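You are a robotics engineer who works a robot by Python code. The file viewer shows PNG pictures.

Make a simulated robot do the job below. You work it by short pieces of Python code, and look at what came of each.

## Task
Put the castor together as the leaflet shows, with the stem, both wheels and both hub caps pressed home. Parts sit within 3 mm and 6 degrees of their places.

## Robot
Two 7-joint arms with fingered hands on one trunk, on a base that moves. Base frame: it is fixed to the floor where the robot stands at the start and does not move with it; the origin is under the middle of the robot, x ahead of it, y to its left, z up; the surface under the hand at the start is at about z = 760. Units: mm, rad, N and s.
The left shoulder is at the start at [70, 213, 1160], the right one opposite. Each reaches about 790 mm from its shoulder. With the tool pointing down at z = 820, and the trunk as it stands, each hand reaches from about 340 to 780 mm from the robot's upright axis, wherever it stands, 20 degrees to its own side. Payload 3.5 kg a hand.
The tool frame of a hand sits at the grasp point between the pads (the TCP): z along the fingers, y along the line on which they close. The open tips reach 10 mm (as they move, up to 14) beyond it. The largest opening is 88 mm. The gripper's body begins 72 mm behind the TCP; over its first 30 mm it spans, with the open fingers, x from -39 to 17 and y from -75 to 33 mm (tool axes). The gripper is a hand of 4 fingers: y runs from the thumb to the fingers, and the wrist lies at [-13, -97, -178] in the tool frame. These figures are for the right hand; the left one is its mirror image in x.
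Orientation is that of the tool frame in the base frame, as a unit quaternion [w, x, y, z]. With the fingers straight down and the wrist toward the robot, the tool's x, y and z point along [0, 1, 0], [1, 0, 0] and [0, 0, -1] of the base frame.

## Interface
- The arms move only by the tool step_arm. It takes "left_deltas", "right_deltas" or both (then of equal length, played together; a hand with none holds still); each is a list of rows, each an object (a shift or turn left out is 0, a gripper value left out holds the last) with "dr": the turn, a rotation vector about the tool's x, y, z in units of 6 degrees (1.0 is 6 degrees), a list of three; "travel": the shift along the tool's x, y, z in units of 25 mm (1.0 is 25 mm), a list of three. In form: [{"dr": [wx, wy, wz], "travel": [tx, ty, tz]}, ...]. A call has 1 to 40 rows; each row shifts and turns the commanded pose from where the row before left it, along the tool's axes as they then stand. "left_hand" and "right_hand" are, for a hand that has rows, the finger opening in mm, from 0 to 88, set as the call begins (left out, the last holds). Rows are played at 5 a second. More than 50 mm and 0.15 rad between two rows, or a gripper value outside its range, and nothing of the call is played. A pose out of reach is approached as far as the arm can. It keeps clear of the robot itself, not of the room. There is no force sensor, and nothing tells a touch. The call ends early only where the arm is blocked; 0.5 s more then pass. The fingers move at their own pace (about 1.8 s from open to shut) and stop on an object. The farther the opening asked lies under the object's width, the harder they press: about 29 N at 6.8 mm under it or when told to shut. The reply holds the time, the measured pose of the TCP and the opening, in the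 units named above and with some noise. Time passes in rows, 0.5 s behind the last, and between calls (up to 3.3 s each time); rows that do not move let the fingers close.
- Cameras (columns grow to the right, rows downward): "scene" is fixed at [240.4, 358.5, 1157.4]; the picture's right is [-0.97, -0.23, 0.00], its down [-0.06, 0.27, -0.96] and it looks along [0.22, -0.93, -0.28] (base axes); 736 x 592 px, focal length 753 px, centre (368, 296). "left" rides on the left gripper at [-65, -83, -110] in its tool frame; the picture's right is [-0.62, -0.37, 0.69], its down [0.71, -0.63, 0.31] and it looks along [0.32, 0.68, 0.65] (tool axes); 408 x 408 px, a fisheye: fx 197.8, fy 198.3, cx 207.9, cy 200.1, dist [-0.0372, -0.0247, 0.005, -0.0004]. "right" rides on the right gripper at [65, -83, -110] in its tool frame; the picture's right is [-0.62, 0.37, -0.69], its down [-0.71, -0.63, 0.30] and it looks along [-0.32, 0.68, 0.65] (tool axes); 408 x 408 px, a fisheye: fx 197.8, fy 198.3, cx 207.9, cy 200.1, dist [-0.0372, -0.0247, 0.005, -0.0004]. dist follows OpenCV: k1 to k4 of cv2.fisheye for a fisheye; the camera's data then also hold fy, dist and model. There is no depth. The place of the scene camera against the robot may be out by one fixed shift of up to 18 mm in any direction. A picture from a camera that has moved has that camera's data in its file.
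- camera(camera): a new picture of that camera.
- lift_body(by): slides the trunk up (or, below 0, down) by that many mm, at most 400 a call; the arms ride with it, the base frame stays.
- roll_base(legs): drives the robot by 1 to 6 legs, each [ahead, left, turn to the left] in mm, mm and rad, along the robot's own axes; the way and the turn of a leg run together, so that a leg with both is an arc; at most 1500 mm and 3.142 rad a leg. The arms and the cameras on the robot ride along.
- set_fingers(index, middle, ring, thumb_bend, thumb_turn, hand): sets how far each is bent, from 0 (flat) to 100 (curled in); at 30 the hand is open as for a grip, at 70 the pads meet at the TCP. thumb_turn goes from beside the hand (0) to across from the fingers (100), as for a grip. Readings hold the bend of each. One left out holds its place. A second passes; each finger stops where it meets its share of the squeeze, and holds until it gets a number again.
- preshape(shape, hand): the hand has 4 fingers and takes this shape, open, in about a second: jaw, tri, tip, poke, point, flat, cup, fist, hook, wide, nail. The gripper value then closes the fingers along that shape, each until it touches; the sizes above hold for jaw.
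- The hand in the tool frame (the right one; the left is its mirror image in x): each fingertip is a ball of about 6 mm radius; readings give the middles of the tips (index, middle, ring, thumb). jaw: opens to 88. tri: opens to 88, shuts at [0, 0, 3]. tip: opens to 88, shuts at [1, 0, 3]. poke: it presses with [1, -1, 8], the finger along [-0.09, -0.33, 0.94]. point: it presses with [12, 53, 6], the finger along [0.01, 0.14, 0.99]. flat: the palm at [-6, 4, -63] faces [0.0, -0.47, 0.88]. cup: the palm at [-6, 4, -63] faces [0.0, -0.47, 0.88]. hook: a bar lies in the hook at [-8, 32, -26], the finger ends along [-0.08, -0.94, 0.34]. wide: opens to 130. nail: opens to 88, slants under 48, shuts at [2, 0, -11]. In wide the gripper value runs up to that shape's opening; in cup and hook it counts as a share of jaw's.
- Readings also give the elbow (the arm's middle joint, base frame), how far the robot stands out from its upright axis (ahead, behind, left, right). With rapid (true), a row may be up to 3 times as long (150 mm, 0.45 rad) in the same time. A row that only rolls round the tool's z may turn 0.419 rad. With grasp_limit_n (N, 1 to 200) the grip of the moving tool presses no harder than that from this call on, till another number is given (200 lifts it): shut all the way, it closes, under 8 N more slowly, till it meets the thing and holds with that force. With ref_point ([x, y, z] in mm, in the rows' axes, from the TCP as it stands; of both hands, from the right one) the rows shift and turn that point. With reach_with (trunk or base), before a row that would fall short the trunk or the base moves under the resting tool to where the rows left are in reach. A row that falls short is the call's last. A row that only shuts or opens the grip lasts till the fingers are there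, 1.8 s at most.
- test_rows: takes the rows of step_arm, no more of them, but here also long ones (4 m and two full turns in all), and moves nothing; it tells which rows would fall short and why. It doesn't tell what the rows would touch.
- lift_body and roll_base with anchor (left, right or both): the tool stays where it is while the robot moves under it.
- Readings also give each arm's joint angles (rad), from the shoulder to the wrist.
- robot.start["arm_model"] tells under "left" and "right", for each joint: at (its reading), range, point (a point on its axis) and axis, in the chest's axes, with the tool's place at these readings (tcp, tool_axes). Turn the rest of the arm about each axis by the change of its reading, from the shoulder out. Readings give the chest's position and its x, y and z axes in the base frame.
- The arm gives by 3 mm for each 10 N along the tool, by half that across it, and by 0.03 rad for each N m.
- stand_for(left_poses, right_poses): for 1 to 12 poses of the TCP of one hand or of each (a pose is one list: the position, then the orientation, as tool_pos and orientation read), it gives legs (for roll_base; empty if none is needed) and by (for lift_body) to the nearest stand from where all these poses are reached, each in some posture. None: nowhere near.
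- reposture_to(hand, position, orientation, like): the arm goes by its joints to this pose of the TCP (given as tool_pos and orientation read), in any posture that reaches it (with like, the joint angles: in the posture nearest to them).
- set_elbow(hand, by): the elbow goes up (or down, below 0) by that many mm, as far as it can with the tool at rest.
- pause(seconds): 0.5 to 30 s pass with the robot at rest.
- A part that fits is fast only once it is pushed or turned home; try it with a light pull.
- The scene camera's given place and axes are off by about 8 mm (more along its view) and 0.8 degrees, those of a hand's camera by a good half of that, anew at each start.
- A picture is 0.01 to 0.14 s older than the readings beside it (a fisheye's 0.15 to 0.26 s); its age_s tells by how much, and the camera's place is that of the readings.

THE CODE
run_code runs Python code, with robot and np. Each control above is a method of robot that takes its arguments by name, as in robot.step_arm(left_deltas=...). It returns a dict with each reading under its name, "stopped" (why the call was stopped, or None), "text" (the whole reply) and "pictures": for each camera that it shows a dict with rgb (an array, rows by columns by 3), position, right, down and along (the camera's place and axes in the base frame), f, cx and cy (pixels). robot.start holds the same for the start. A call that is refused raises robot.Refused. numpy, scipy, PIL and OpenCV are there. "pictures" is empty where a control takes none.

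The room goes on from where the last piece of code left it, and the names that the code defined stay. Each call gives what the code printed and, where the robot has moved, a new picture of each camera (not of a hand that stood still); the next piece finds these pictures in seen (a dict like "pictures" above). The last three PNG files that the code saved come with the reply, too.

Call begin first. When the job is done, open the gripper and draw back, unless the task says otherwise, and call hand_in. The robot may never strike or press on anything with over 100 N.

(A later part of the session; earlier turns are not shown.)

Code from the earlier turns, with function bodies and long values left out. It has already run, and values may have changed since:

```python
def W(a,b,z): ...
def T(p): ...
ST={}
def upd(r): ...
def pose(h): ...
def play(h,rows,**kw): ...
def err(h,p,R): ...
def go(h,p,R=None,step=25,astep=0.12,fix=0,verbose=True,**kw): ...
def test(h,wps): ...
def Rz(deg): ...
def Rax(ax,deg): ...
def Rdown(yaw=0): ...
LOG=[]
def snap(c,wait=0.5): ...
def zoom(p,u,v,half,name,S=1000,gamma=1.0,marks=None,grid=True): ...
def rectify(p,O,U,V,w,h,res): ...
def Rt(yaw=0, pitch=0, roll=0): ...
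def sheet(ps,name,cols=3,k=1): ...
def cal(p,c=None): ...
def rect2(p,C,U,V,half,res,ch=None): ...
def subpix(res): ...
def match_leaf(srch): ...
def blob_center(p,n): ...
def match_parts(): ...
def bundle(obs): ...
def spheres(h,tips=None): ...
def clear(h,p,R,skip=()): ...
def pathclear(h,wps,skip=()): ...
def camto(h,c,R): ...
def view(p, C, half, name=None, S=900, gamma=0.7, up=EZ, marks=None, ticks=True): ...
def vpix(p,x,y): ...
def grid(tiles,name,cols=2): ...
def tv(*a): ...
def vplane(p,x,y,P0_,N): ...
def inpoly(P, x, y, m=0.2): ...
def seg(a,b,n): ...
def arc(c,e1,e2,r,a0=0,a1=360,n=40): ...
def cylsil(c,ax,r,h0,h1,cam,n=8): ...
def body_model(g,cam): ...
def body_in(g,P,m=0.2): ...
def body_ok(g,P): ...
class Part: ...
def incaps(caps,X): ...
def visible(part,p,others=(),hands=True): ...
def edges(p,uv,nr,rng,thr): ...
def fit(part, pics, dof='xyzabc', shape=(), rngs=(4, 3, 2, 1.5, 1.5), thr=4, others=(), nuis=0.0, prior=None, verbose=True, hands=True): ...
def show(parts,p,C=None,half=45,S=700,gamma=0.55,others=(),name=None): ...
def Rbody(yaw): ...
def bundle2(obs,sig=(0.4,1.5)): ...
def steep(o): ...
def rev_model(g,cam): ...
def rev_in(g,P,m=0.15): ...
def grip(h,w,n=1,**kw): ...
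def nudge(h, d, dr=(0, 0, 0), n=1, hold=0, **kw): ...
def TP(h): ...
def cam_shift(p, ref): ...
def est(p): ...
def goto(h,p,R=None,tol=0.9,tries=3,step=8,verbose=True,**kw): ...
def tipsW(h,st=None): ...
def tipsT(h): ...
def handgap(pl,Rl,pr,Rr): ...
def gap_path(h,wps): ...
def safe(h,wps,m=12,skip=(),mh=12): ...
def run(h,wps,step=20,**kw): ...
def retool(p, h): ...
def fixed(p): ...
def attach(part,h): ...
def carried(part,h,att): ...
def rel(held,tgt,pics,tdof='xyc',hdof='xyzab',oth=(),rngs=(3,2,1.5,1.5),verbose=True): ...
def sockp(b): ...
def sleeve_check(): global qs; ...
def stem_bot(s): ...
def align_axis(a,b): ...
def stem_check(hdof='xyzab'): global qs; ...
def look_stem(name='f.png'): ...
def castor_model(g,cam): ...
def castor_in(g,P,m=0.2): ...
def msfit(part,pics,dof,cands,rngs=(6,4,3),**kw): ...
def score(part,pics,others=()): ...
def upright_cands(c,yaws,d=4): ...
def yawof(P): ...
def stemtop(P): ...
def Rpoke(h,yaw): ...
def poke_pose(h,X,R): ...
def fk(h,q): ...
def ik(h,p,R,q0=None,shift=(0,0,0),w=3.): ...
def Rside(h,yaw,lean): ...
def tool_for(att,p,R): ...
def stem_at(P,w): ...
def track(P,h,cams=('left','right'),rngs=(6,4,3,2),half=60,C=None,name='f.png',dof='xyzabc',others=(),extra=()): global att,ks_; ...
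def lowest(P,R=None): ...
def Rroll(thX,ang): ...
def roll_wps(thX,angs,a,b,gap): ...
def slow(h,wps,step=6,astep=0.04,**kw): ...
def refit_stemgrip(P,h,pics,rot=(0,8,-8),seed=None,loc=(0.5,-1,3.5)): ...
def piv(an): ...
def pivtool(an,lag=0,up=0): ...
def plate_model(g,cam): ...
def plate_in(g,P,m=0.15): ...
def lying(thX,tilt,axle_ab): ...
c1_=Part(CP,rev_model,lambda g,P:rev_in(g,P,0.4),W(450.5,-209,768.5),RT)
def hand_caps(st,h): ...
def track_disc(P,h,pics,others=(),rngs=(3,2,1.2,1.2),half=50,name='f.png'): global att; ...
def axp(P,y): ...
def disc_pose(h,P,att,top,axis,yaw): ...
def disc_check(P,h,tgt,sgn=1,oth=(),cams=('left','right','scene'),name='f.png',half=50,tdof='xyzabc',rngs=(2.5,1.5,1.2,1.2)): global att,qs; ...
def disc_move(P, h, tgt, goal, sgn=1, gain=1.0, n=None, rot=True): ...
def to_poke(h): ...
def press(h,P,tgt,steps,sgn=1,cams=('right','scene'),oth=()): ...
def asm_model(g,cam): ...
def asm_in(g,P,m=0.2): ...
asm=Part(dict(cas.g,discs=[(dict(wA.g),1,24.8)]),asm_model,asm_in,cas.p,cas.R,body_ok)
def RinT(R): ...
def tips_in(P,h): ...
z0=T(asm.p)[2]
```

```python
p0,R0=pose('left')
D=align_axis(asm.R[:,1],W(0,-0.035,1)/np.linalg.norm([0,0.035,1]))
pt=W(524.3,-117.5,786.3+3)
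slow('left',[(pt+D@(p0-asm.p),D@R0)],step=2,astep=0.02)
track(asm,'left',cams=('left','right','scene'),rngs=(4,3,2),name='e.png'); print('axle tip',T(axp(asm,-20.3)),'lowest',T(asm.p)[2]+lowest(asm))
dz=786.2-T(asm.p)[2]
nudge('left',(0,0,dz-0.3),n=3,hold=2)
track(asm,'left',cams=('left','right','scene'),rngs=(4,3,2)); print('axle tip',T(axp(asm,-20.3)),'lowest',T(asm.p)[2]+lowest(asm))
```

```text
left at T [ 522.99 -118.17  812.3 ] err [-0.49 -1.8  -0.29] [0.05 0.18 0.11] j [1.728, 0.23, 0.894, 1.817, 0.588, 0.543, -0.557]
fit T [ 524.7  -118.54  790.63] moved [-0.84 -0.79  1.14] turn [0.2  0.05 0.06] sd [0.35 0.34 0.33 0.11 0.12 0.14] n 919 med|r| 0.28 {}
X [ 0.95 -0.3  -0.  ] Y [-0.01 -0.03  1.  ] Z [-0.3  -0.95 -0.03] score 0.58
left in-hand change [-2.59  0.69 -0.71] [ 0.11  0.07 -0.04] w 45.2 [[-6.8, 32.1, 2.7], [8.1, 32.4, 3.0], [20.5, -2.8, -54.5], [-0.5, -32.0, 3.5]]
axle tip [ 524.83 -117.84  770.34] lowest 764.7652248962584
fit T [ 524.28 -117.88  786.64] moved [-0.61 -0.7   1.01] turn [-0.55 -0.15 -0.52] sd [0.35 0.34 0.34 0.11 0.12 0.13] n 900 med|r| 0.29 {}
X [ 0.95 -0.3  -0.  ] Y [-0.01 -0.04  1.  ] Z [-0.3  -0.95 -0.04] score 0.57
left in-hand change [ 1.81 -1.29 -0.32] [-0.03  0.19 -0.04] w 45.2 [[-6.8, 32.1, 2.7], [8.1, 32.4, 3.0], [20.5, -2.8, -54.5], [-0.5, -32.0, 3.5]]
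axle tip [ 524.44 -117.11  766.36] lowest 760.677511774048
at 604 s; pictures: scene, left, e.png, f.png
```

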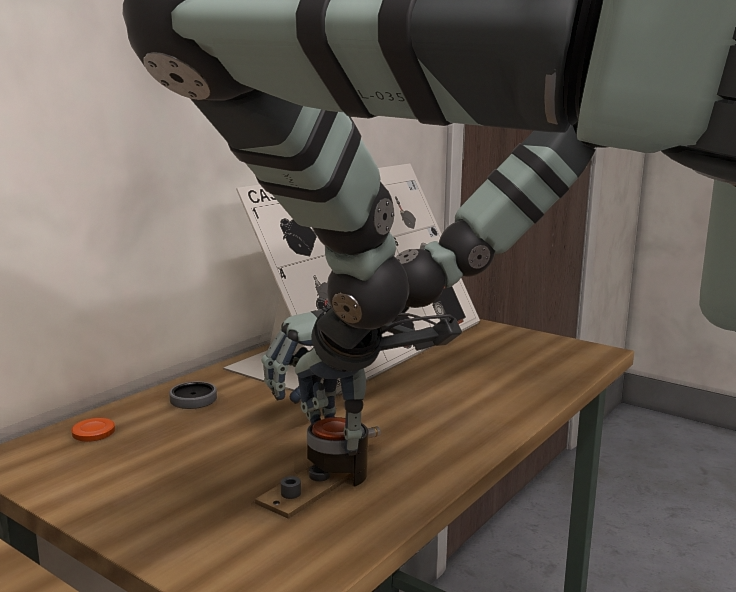

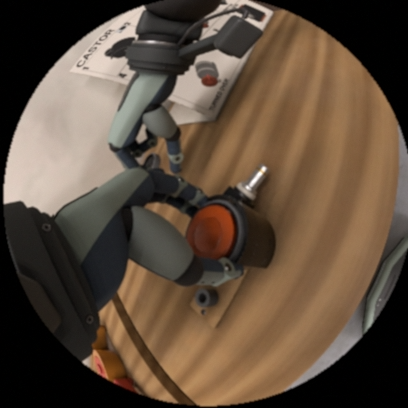

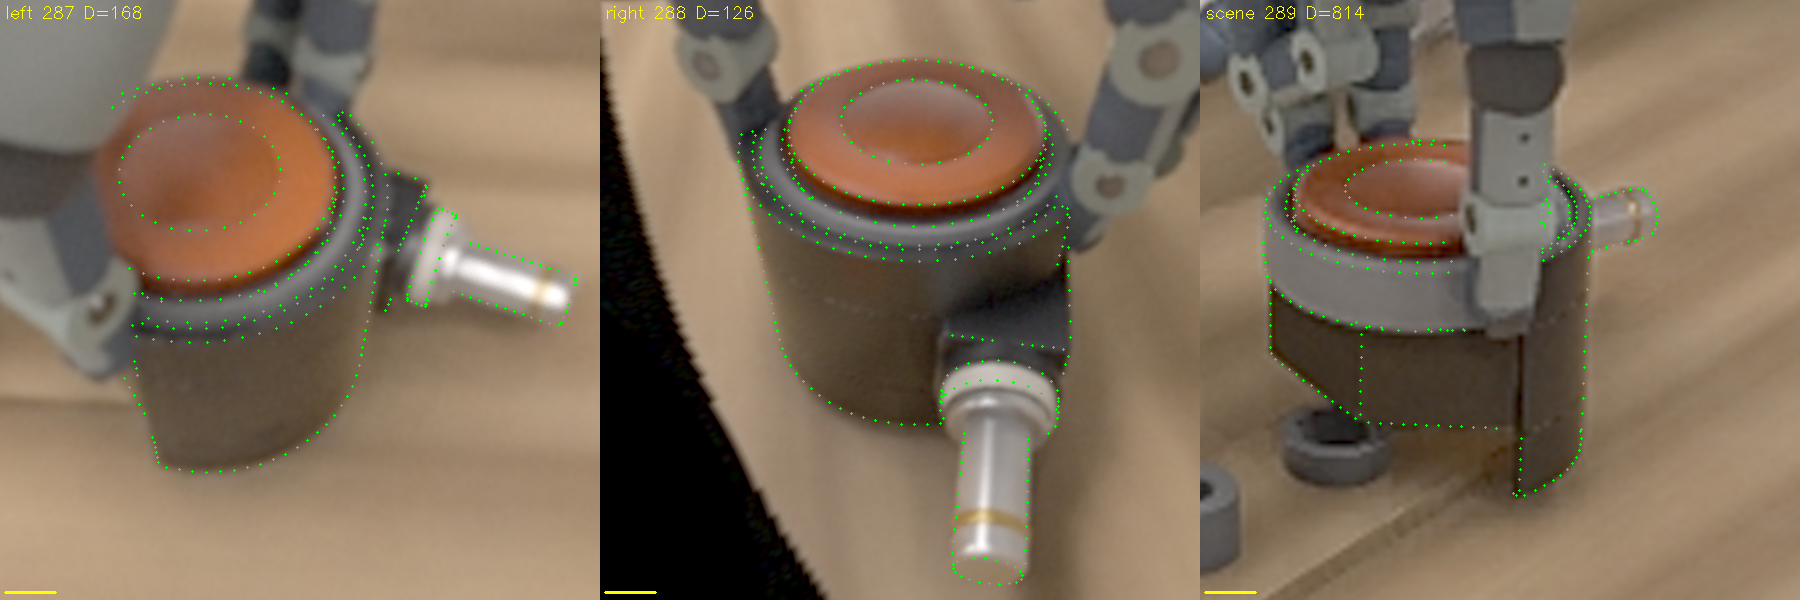

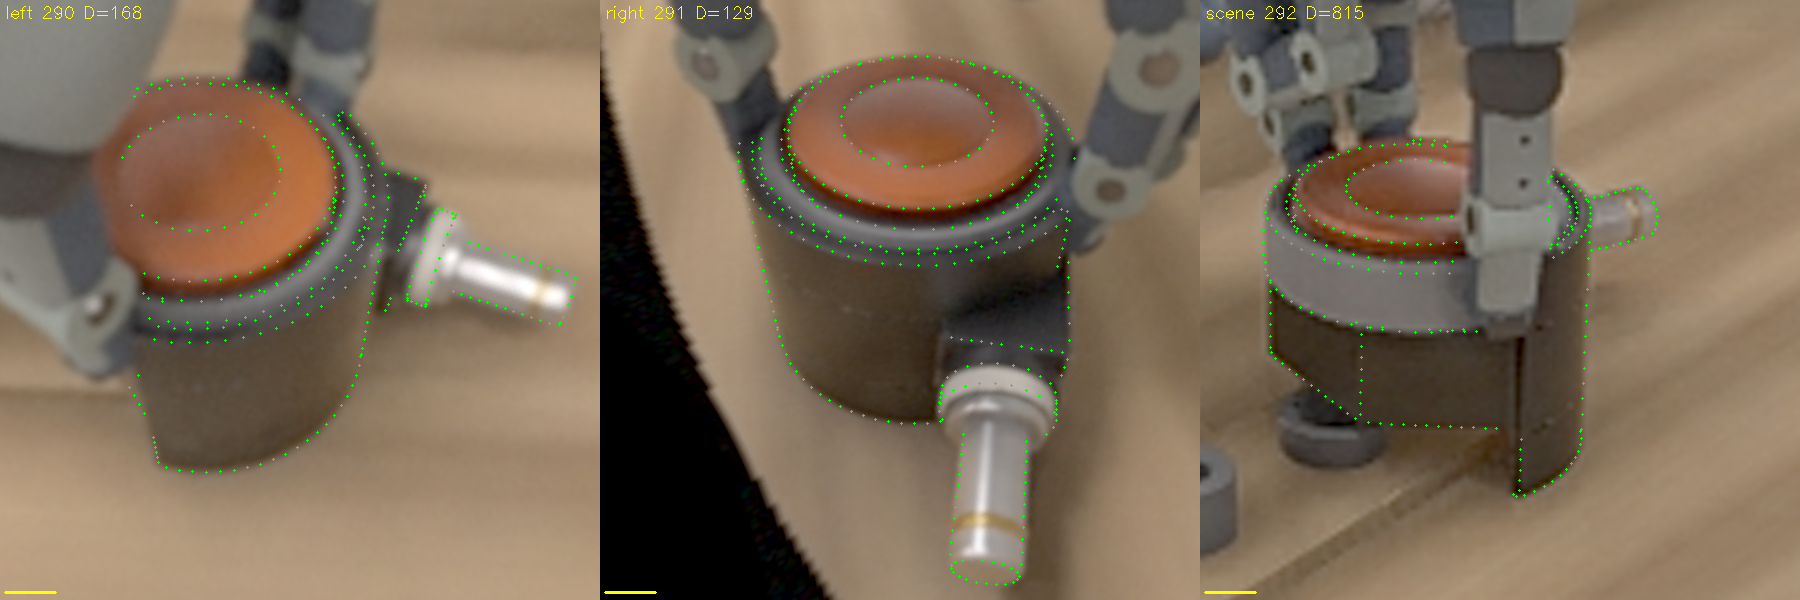

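```python
grip('left',48,n=3,grasp_limit_n=8); grip('left',66,n=5)
nudge('left',(0,0,16),n=4,hold=1)
grip('left',54,n=4)
track(asm,None,cams=('left','right','scene'),rngs=(4,3,2)); tips_in(asm,'left')
```

```text
left ask 48 width 53.3 tips [[-7.2, 33.8, 3.5], [8.3, 34.4, 3.5], [20.1, -6.1, -50.3], [-0.4, -33.2, 2.1]] [45.0, 44.0, 98.0, 47.0, 99.0]
left ask 66 width 65.5 tips [[-7.4, 39.1, 3.3], [6.9, 39.0, 3.5], [20.6, -6.1, -46.7], [-0.2, -40.3, 2.6]] [40.0, 40.0, 95.0, 40.0, 99.0]
left ask 54 width 52.9 tips [[-7.1, 31.4, 2.5], [7.9, 33.3, 2.1], [20.6, -6.1, -46.7], [0.1, -33.2, 3.6]] [46.0, 46.0, 95.0, 46.0, 100.0]
fit T [ 524.01 -118.17  786.31] moved [-0.31 -1.19  0.76] turn [-0.57 -0.18 -0.84] sd [0.35 0.34 0.34 0.11 0.12 0.13] n 970 med|r| 0.28 {}
X [ 0.96 -0.3  -0.01] Y [ 0.   -0.04  1.  ] Z [-0.3  -0.95 -0.03] score 0.60
left tips in body [[28.9, 33.7, 11.6], [32.6, 33.4, -3.0], [-4.4, 81.7, -22.7], [-34.4, 32.6, -3.4]] ang [  22.   -5. -101. -174.] r [31.1 32.8 23.1 34.5]
at 610 s; pictures: scene, left, f.png
```

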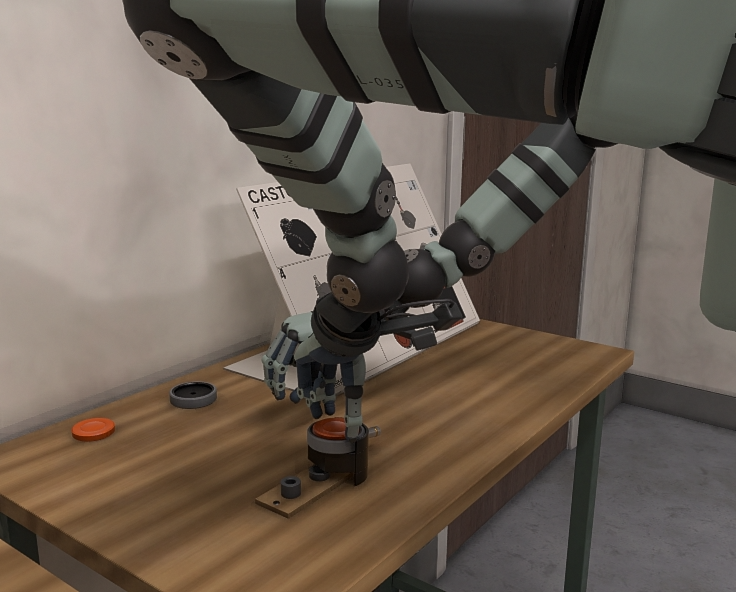

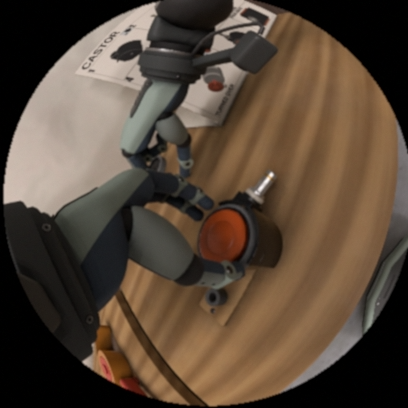

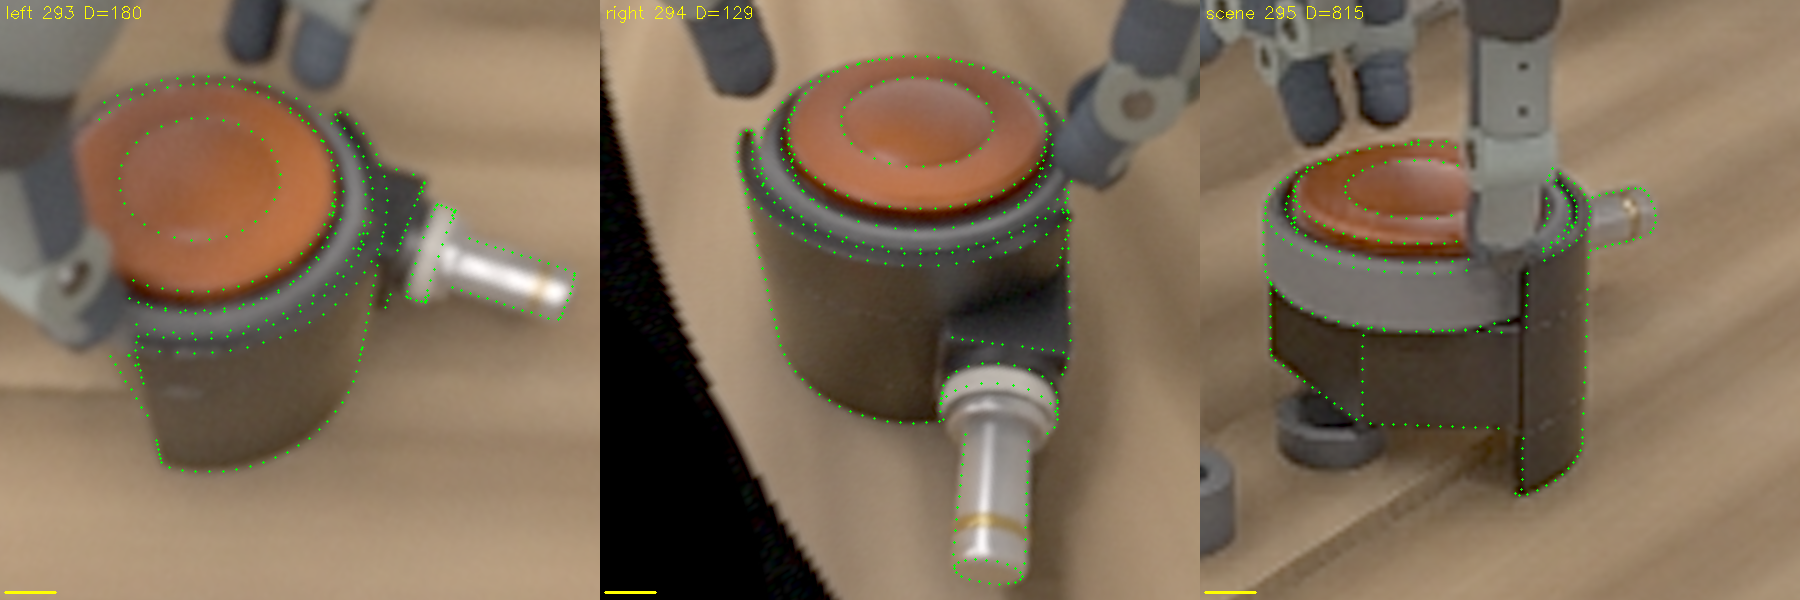

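```python
grip('left',50,n=3)
nudge('left',(0.8,0,-3.2),n=3,hold=2); tips_in(asm,'left')
grip('left',34,n=10,grasp_limit_n=7)
track(asm,None,cams=('left','right','scene'),rngs=(4,3,2),name='e.png'); tips_in(asm,'left')
z0=T(asm.p)[2]; att=attach(asm,'left')
nudge('left',(0,0,4),n=4,hold=2)
track(asm,None,cams=('left','right','scene'),rngs=(4,3,2)); tips_in(asm,'left'); print('rise',T(asm.p)[2]-z0,ST['left_gripper_width'])
```

```text
left ask 50 width 50.3 tips [[-7.1, 30.6, 2.6], [8.6, 30.5, 2.6], [20.6, -6.1, -46.7], [-0.6, -31.8, 2.6]] [47.0, 47.0, 95.0, 47.0, 100.0]
left tips in body [[29.1, 30.8, 11.7], [30.9, 30.1, -3.9], [-3.4, 79.0, -22.5], [-32.0, 30.8, -2.4]] ang [  22.   -7.  -99. -176.] r [31.4 31.2 22.8 32.1]
left ask 34 width 40.9 tips [[-7.5, 23.9, 3.3], [7.9, 28.2, 3.4], [21.8, -5.0, -51.8], [-0.3, -26.9, 2.7]] [53.0, 50.0, 100.0, 51.0, 100.0]
fit T [ 524.61 -118.9   786.42] moved [-0.7  -0.64  1.08] turn [ 0.17 -0.07  0.15] sd [0.35 0.34 0.33 0.11 0.12 0.13] n 981 med|r| 0.27 {}
X [ 0.95 -0.3  -0.02] Y [ 0.01 -0.03  1.  ] Z [-0.3  -0.95 -0.02] score 0.58
left tips in body [[23.3, 33.0, 9.6], [29.4, 32.4, -5.2], [-1.9, 88.6, -24.5], [-25.3, 33.6, -4.1]] ang [  22.  -10.  -95. -171.] r [25.2 29.8 24.5 25.7]
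fit T [ 523.15 -117.68  786.41] moved [-0.37 -0.99  1.08] turn [-1.05 -0.54 -0.98] sd [0.35 0.34 0.34 0.11 0.12 0.13] n 990 med|r| 0.28 {}
X [ 0.96 -0.29  0.01] Y [-0.02 -0.03  1.  ] Z [-0.29 -0.96 -0.04] score 0.59
left tips in body [[22.7, 34.5, 9.6], [25.9, 33.4, -5.2], [-0.8, 83.7, -24.8], [-22.3, 36.4, -4.2]] ang [  23.  -11.  -92. -169.] r [24.6 26.5 24.8 22.7]
rise -0.012116707058680731 34.5
at 617 s; pictures: scene, left, e.png, f.png
```

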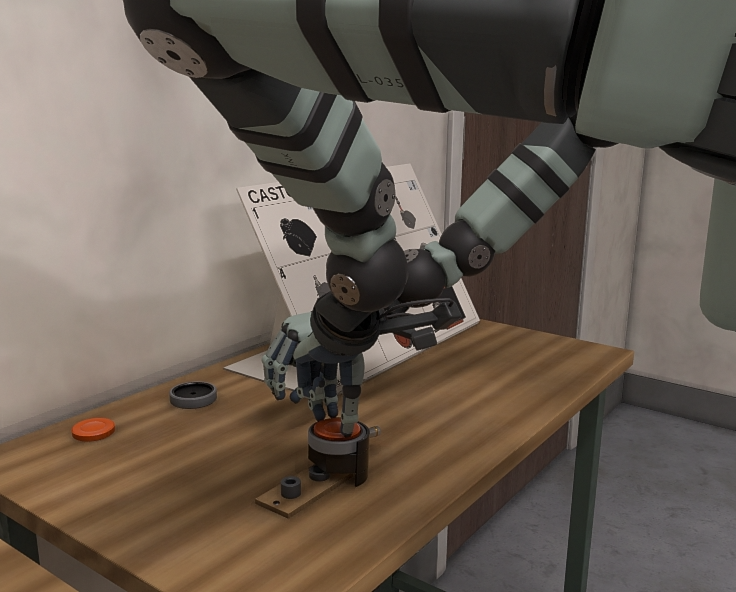

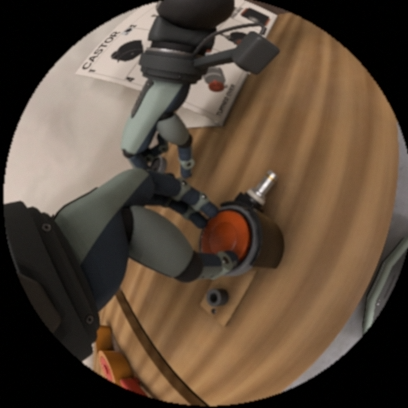

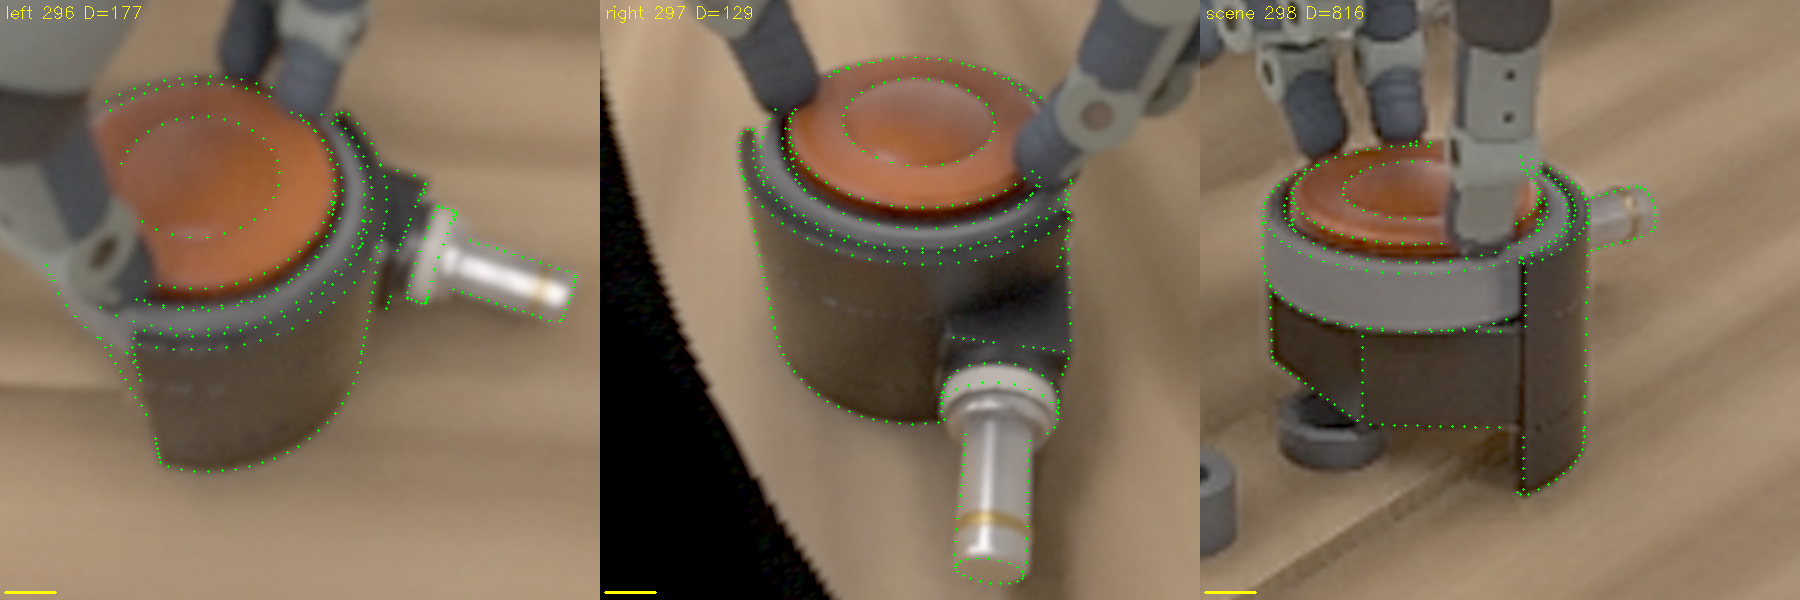

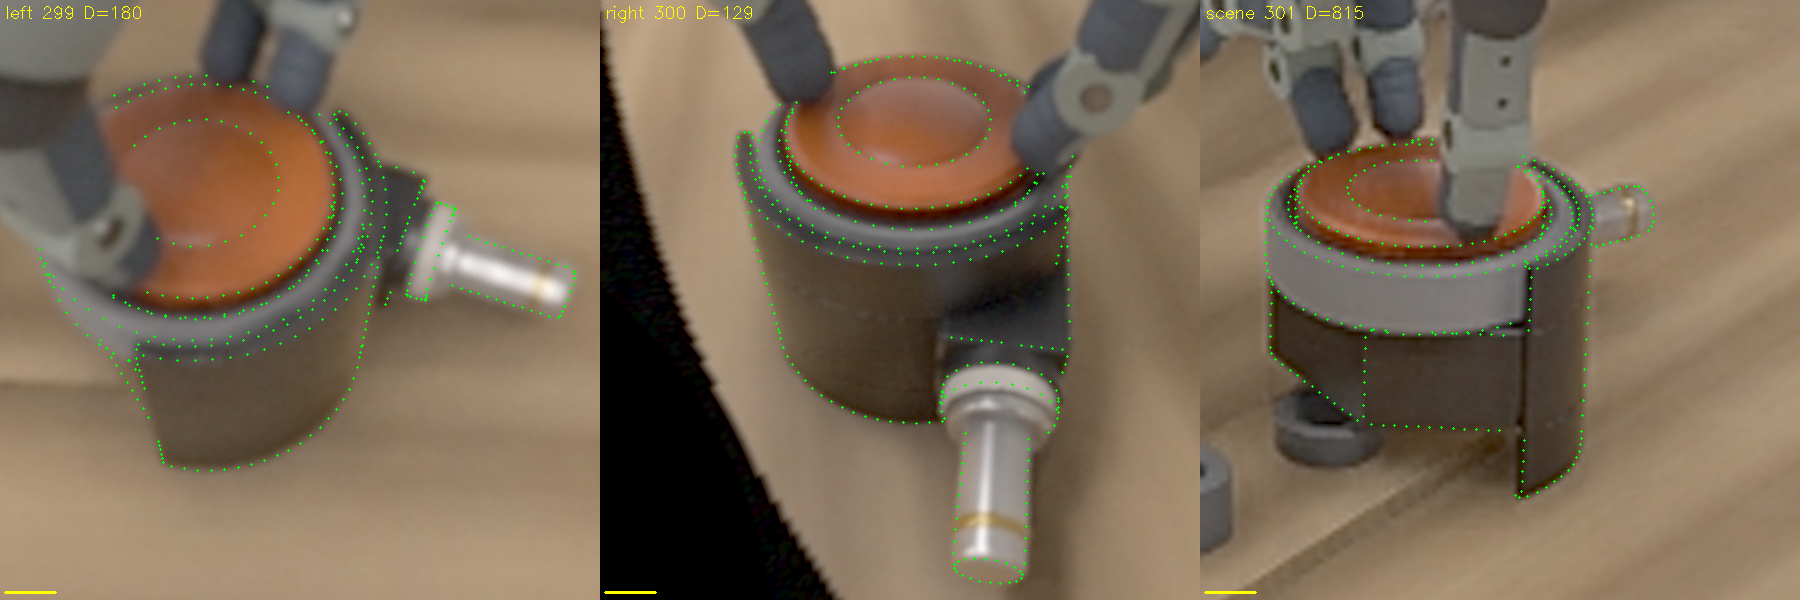

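```python
grip('left',49,n=5)
X=tips_in(asm,'left'); y=X[[0,1,3],1].mean()
nudge('left',(0,0,-(y-30.5)),n=4,hold=2)
track(asm,None,cams=('left','right','scene'),rngs=(3,2),name='e.png'); X=tips_in(asm,'left'); y=X[[0,1,3],1].mean()
nudge('left',(0,0,-(y-28.3)),n=3,hold=2)
track(asm,None,cams=('left','right','scene'),rngs=(3,2)); X=tips_in(asm,'left')
```

```text
left ask 49 width 48.5 tips [[-6.4, 29.9, 3.2], [8.3, 31.4, 3.7], [21.3, -5.8, -47.1], [-0.3, -30.9, 1.6]] [48.0, 48.0, 95.0, 49.0, 100.0]
left tips in body [[29.3, 33.8, 9.9], [32.7, 32.5, -4.4], [-0.9, 83.4, -24.6], [-30.1, 36.6, -4.2]] ang [  19.   -8.  -92. -172.] r [31.  33.  24.7 30.3]
fit T [ 523.24 -118.76  786.52] moved [-0.67 -0.75  0.89] turn [0.12 0.13 0.01] sd [0.35 0.34 0.33 0.11 0.12 0.13] n 981 med|r| 0.27 {}
X [ 0.96 -0.28 -0.01] Y [-0.   -0.04  1.  ] Z [-0.28 -0.96 -0.04] score 0.59
left tips in body [[29.5, 29.8, 9.9], [32.9, 28.5, -4.4], [-1.5, 78.9, -24.7], [-29.9, 31.5, -4.4]] ang [  19.   -8.  -93. -172.] r [31.1 33.2 24.7 30.3]
fit T [ 522.87 -118.59  787.03] moved [-0.84 -0.64  1.01] turn [-0.14 -0.1   0.21] sd [0.35 0.34 0.34 0.11 0.13 0.13] n 985 med|r| 0.30 {}
X [ 0.96 -0.29  0.01] Y [-0.02 -0.03  1.  ] Z [-0.29 -0.96 -0.04] score 0.57
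left tips in body [[27.8, 30.4, 9.3], [32.5, 29.9, -6.4], [0.5, 81.0, -25.2], [-26.4, 30.8, -5.8]] ang [  19.  -11.  -89. -168.] r [29.3 33.1 25.2 27. ]
at 622 s; pictures: scene, left, e.png, f.png
```

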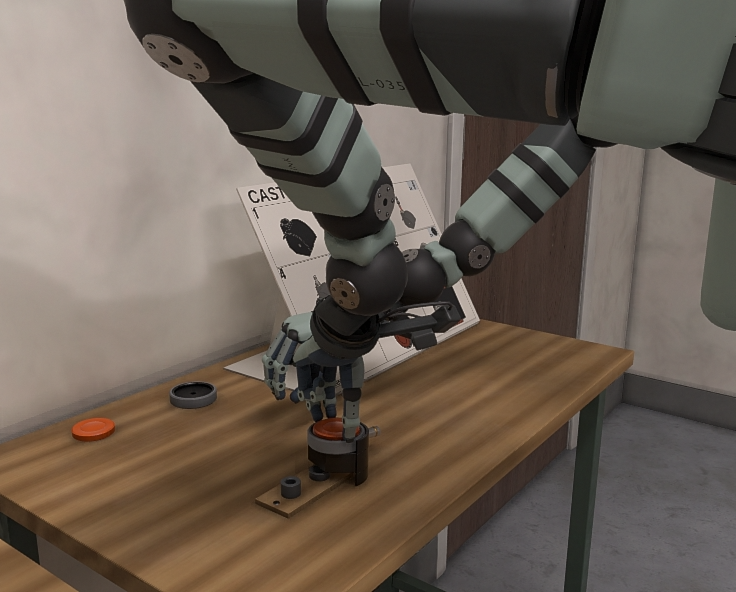

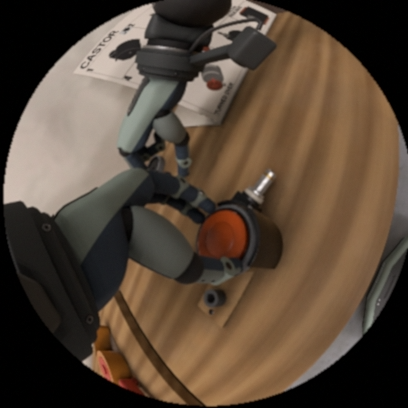

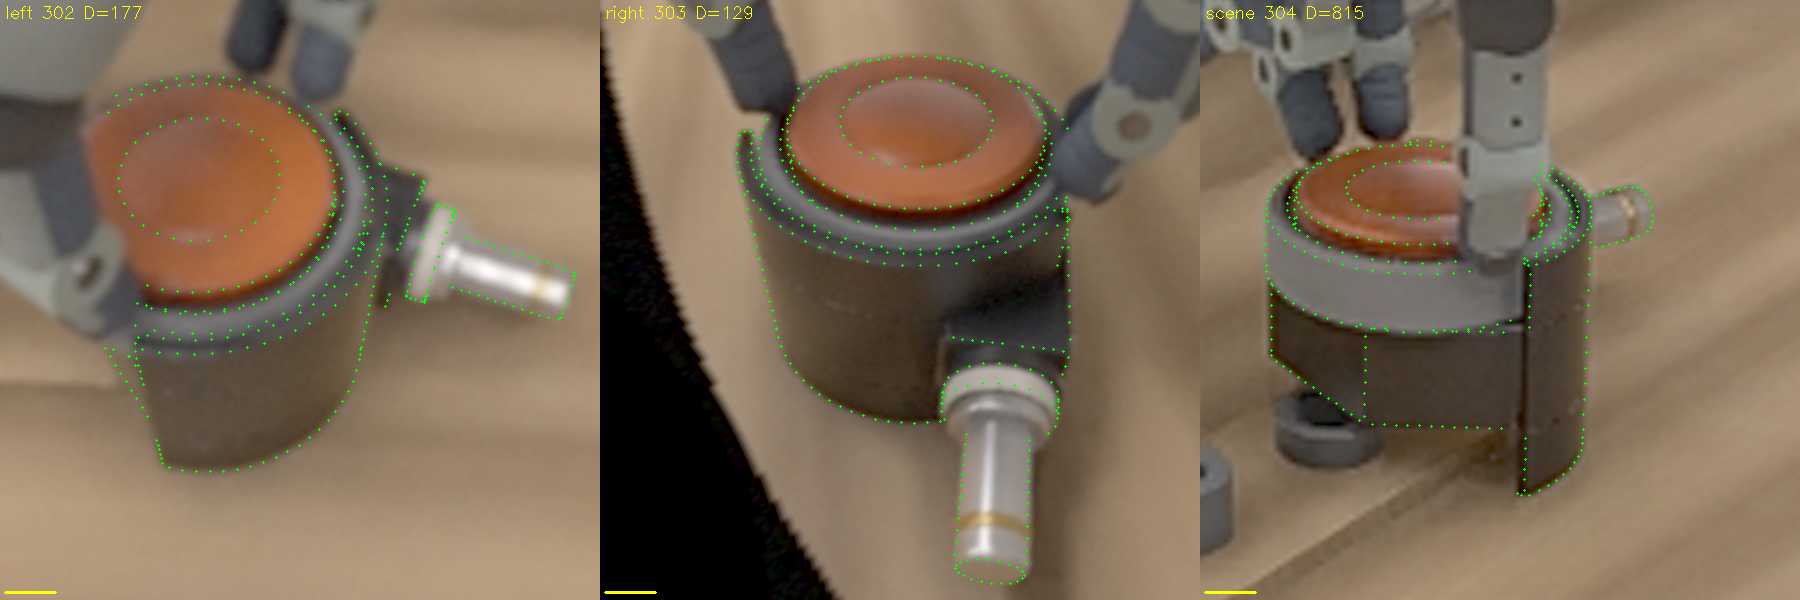

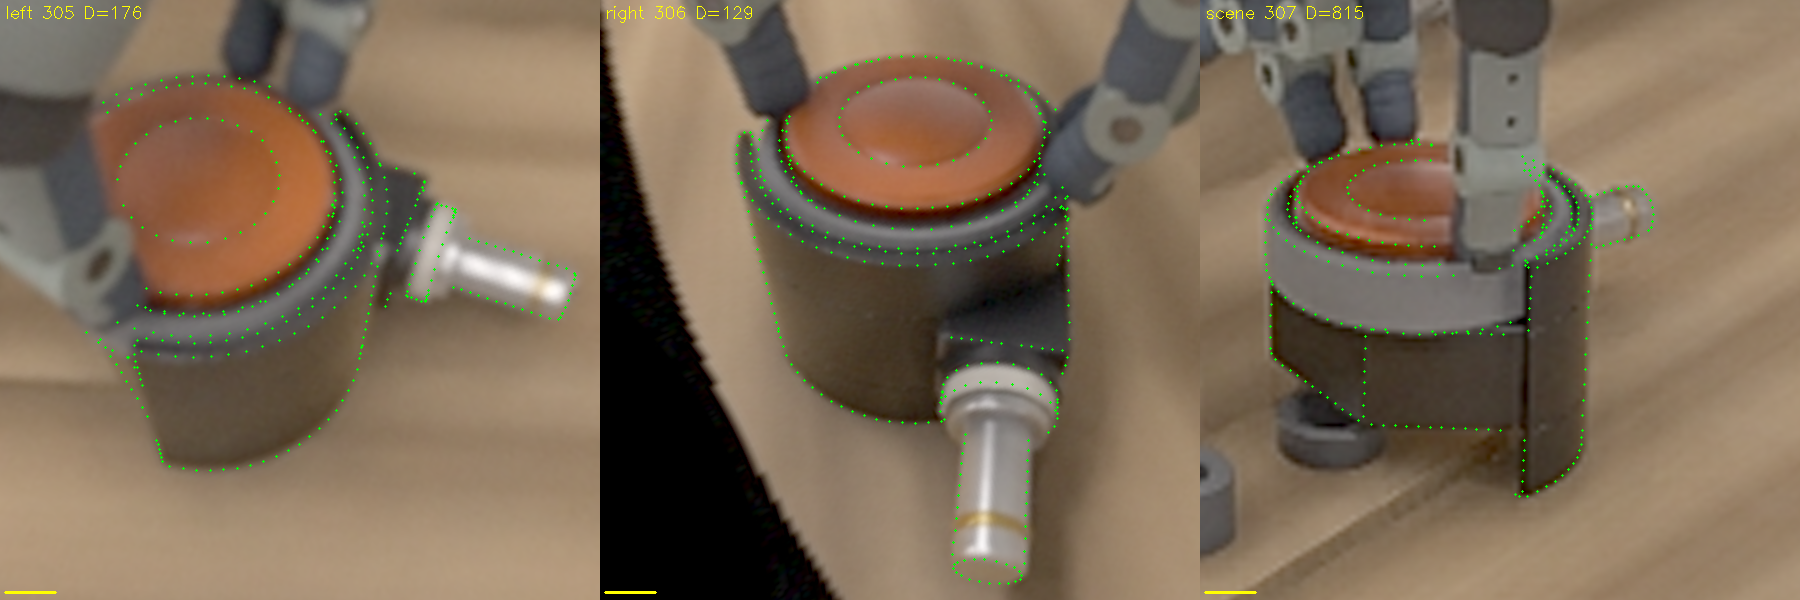

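```python
grip('left',34,n=8,grasp_limit_n=7)
track(asm,None,cams=('left','right','scene'),rngs=(3,2),name='e.png'); tips_in(asm,'left')
z0=T(asm.p)[2]
nudge('left',(0,0,6),n=6,hold=2)
track(asm,None,cams=('left','right','scene'),rngs=(5,4,3,2)); tips_in(asm,'left'); print('rise',T(asm.p)[2]-z0,ST['left_gripper_width'])
```

```text
left ask 34 width 42.2 tips [[-7.6, 25.0, 3.4], [8.3, 27.7, 3.6], [21.3, -4.5, -51.8], [-0.6, -29.8, 1.5]] [52.0, 50.0, 100.0, 51.0, 100.0]
fit T [ 523.19 -118.45  785.9 ] moved [-0.62 -0.74  0.41] turn [-0.42  0.28 -0.09] sd [0.35 0.34 0.33 0.11 0.12 0.13] n 967 med|r| 0.29 {}
X [ 0.96 -0.28 -0.02] Y [ 0.01 -0.03  1.  ] Z [-0.28 -0.96 -0.03] score 0.59
left tips in body [[25.7, 31.8, 9.7], [30.5, 30.9, -5.7], [0.3, 85.5, -25.2], [-27.7, 33.1, -4.6]] ang [  21.  -11.  -89. -171.] r [27.5 31.  25.2 28.1]
fit T [ 522.15 -118.36  786.46] moved [-0.7  -0.74  1.01] turn [-0.18 -0.13 -0.05] sd [0.35 0.34 0.33 0.11 0.12 0.13] n 1018 med|r| 0.28 {}
X [ 0.97 -0.26 -0.01] Y [ 0.   -0.03  1.  ] Z [-0.26 -0.96 -0.03] score 0.60
left tips in body [[23.8, 35.3, 10.5], [26.3, 36.0, -4.0], [0.1, 84.5, -24.0], [-19.1, 35.8, -4.2]] ang [  24.   -9.  -90. -167.] r [26.1 26.6 24.  19.5]
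rise 0.5651229417690047 32.8
at 626 s; pictures: scene, left, e.png, f.png
```

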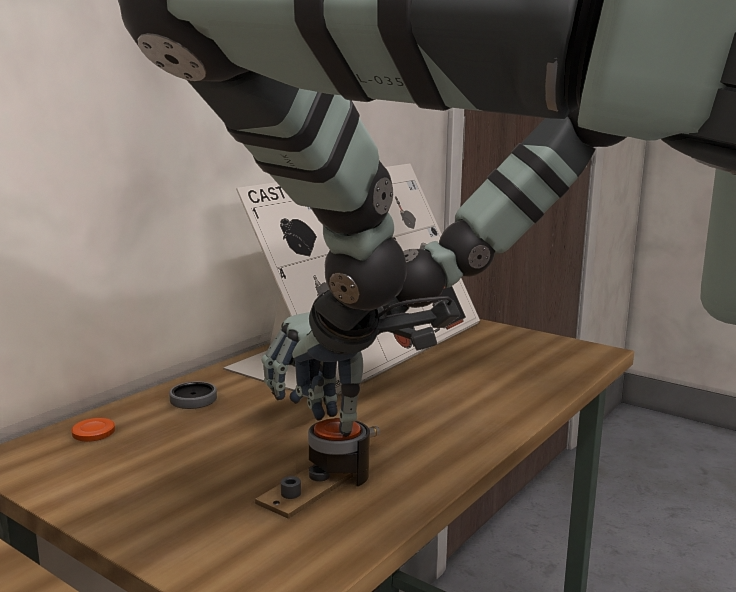

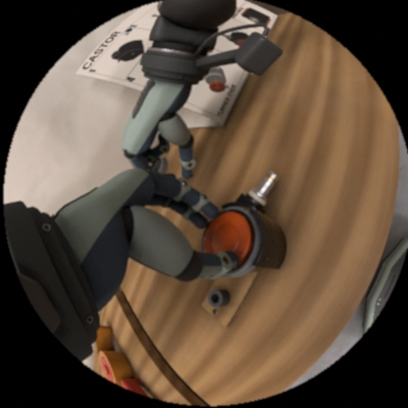

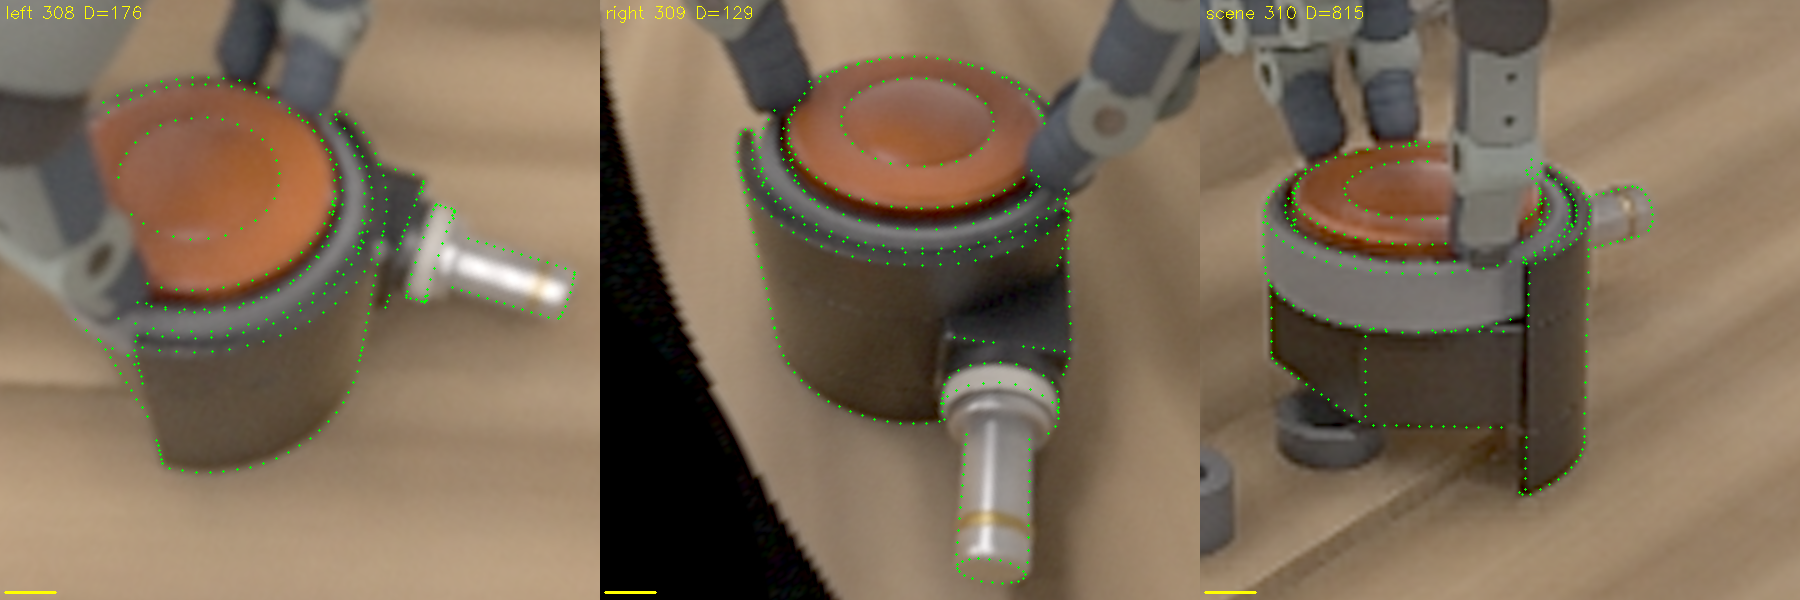

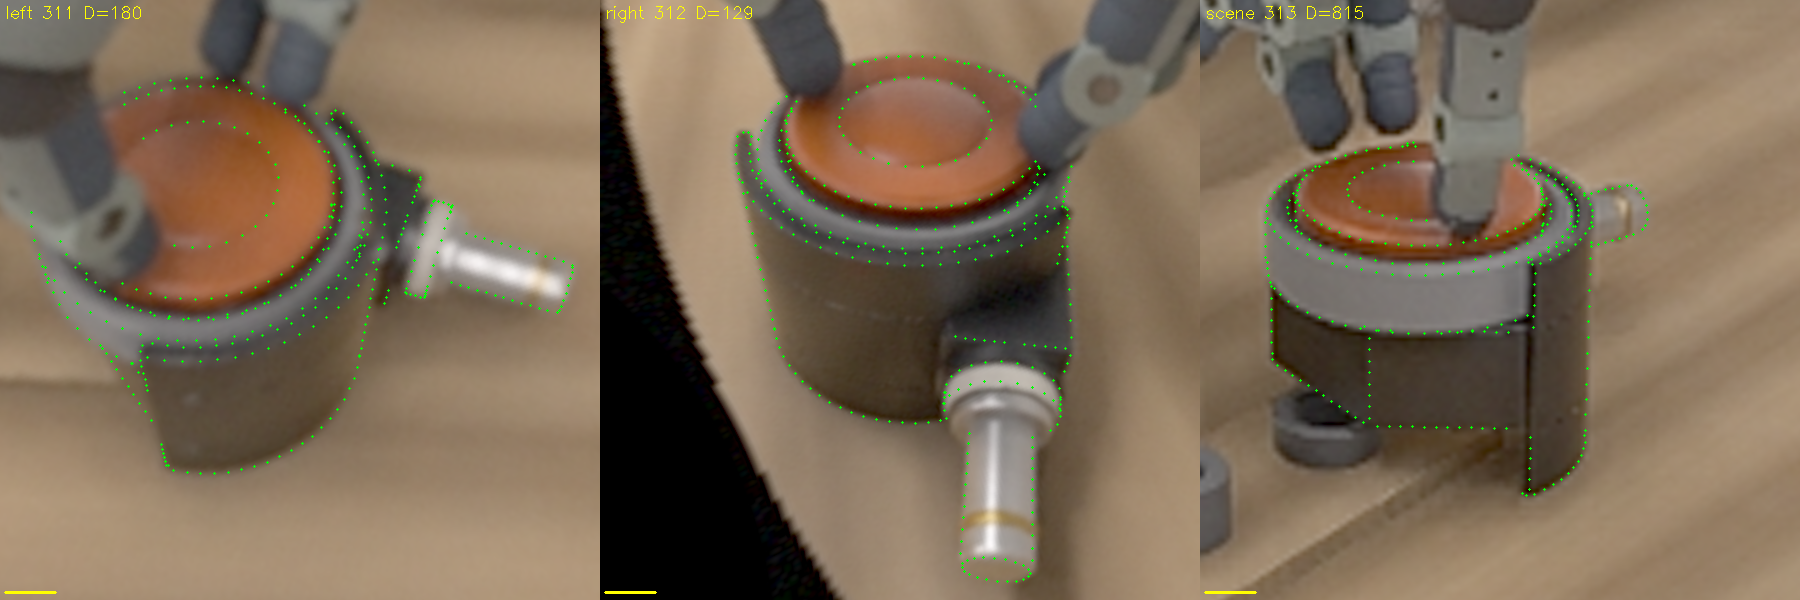

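```python
grip('left',70,n=5)
for p in LOG[225:266]:
    st=p['st']; print(p['id'],p['cam'],st['clock'],st['left_shape'],st['left_gripper_width'],T(st['left_tool_pos']).round(1))
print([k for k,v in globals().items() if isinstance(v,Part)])
```

```text
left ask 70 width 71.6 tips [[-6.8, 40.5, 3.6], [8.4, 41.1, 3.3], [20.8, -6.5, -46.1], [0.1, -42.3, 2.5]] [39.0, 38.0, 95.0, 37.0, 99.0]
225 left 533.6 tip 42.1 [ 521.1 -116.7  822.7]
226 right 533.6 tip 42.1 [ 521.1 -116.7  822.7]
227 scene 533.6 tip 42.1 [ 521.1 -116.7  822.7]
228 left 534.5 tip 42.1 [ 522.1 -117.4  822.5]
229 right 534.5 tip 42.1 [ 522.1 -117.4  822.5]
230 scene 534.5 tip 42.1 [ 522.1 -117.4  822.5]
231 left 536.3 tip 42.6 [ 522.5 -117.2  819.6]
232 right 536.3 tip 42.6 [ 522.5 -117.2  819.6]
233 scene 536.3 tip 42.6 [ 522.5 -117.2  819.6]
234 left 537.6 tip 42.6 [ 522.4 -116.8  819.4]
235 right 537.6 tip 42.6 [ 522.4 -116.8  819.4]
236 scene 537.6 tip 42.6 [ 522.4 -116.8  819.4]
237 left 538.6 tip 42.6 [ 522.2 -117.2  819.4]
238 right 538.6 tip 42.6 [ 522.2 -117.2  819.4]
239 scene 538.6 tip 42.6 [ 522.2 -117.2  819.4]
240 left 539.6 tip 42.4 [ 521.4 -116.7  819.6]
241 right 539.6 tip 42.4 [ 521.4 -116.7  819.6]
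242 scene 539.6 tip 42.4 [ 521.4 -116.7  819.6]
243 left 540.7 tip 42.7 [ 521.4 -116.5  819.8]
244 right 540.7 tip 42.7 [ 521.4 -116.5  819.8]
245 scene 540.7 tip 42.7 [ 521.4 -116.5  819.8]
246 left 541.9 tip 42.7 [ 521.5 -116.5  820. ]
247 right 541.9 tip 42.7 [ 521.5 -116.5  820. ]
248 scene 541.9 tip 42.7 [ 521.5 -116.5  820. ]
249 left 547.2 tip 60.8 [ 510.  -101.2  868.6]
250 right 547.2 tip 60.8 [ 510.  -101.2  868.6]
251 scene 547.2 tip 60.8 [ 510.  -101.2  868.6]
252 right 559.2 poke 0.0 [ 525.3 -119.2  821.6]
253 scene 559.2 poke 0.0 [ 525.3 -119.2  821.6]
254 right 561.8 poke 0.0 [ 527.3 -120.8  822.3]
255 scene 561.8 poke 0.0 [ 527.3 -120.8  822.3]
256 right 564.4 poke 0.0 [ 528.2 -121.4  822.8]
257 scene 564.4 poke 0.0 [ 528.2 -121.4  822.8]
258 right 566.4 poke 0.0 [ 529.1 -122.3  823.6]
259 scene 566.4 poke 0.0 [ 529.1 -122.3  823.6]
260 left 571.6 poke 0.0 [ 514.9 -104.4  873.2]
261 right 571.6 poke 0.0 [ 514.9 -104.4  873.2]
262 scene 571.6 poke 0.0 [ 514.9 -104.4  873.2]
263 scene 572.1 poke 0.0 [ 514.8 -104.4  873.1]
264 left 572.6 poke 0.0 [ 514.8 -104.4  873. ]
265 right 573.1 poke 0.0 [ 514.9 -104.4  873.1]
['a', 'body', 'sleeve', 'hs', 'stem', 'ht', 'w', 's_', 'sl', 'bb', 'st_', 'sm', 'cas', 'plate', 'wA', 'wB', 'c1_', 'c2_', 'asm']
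at 628 s; pictures: scene, left
```

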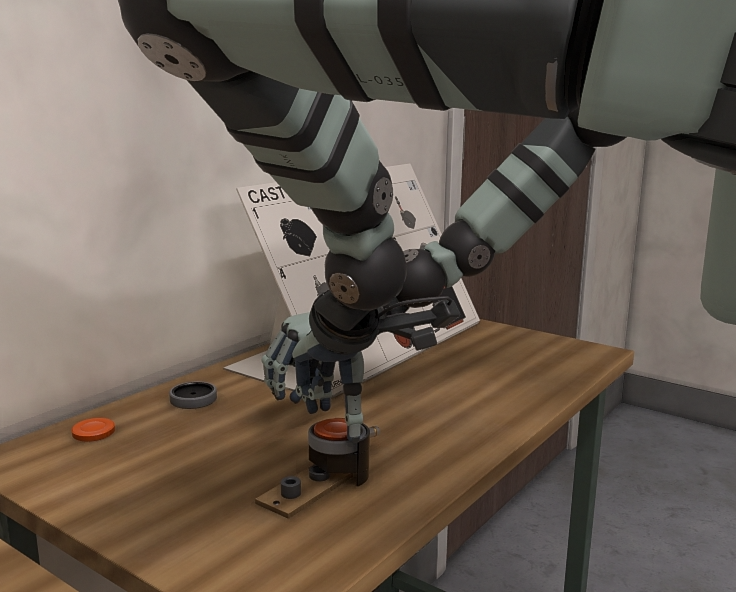

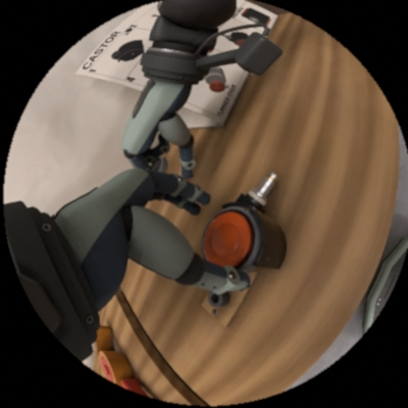

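```python
tiles=[]
for ids in [(249,250,251),(252,253),(254,255),(258,259),(260,261,262),(293,294,295),(311,312,313)]:
    pics=[LOG[i] for i in ids]
    t=asm.copy(); t.g=dict(asm.g); t.g['discs']=asm.g['discs'][:1]
    c=c1_.copy(); c.p=axp(asm,28.7); c.R=align_axis(c1_.R[:,2],asm.R[:,1])@c1_.R
    a=asm.copy(); msfit(a,pics,'xyzabc',[(asm.p+W(da,db,0),asm.R) for da in(-2,2) for db in(-1,3)],rngs=(5,3,2))
    t.p,t.R=a.p,a.R; c.p=axp(a,28.7)
    fit(t,pics,nuis=1,others=[c],rngs=(2,1.5),verbose=False); q=[fixed(k) for k in pics]
    fit(c,q,dof='xyzab',others=[t],rngs=(2.5,1.5,1.2,1.2),verbose=False)
    print(ids,'cap top in body',t.R.T@(c.p-t.p),np.degrees((t.R.T@c.R[:,2])[[0,2]]))
    k=[x for x in q if x['cam']=='right'][0]
    if ids[0] in(249,260,311): tiles.append(view(k,axp(t,24),38,None,600,0.6))
    k=[x for x in q if x['cam']=='scene'][0]
    if ids[0] in(249,260,311): tiles.append(view(k,axp(t,24),38,None,600,0.6))
grid(tiles[0::2]+tiles[1::2],'f.png',3)
```

```text
best score 0.53
(249, 250, 251) cap top in body [ 0.25 28.55 -0.12] [-0.08  0.12]
best score 0.47
(252, 253) cap top in body [ 0.5  28.73 -0.08] [0.52 0.24]
best score 0.53
(254, 255) cap top in body [ 0.14 28.81 -0.15] [0.16 0.59]
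best score 0.53
(258, 259) cap top in body [ 0.18 28.76 -0.07] [0.07 0.21]
best score 0.54
(260, 261, 262) cap top in body [-0.14 28.67 -0.01] [0.39 0.05]
best score 0.50
(293, 294, 295) cap top in body [ 0.13 28.47  0.21] [ 0.77 -0.57]
best score 0.53
(311, 312, 313) cap top in body [-0.14 28.57 -0.16] [0.24 0.39]
at 628 s; pictures: f.png
```

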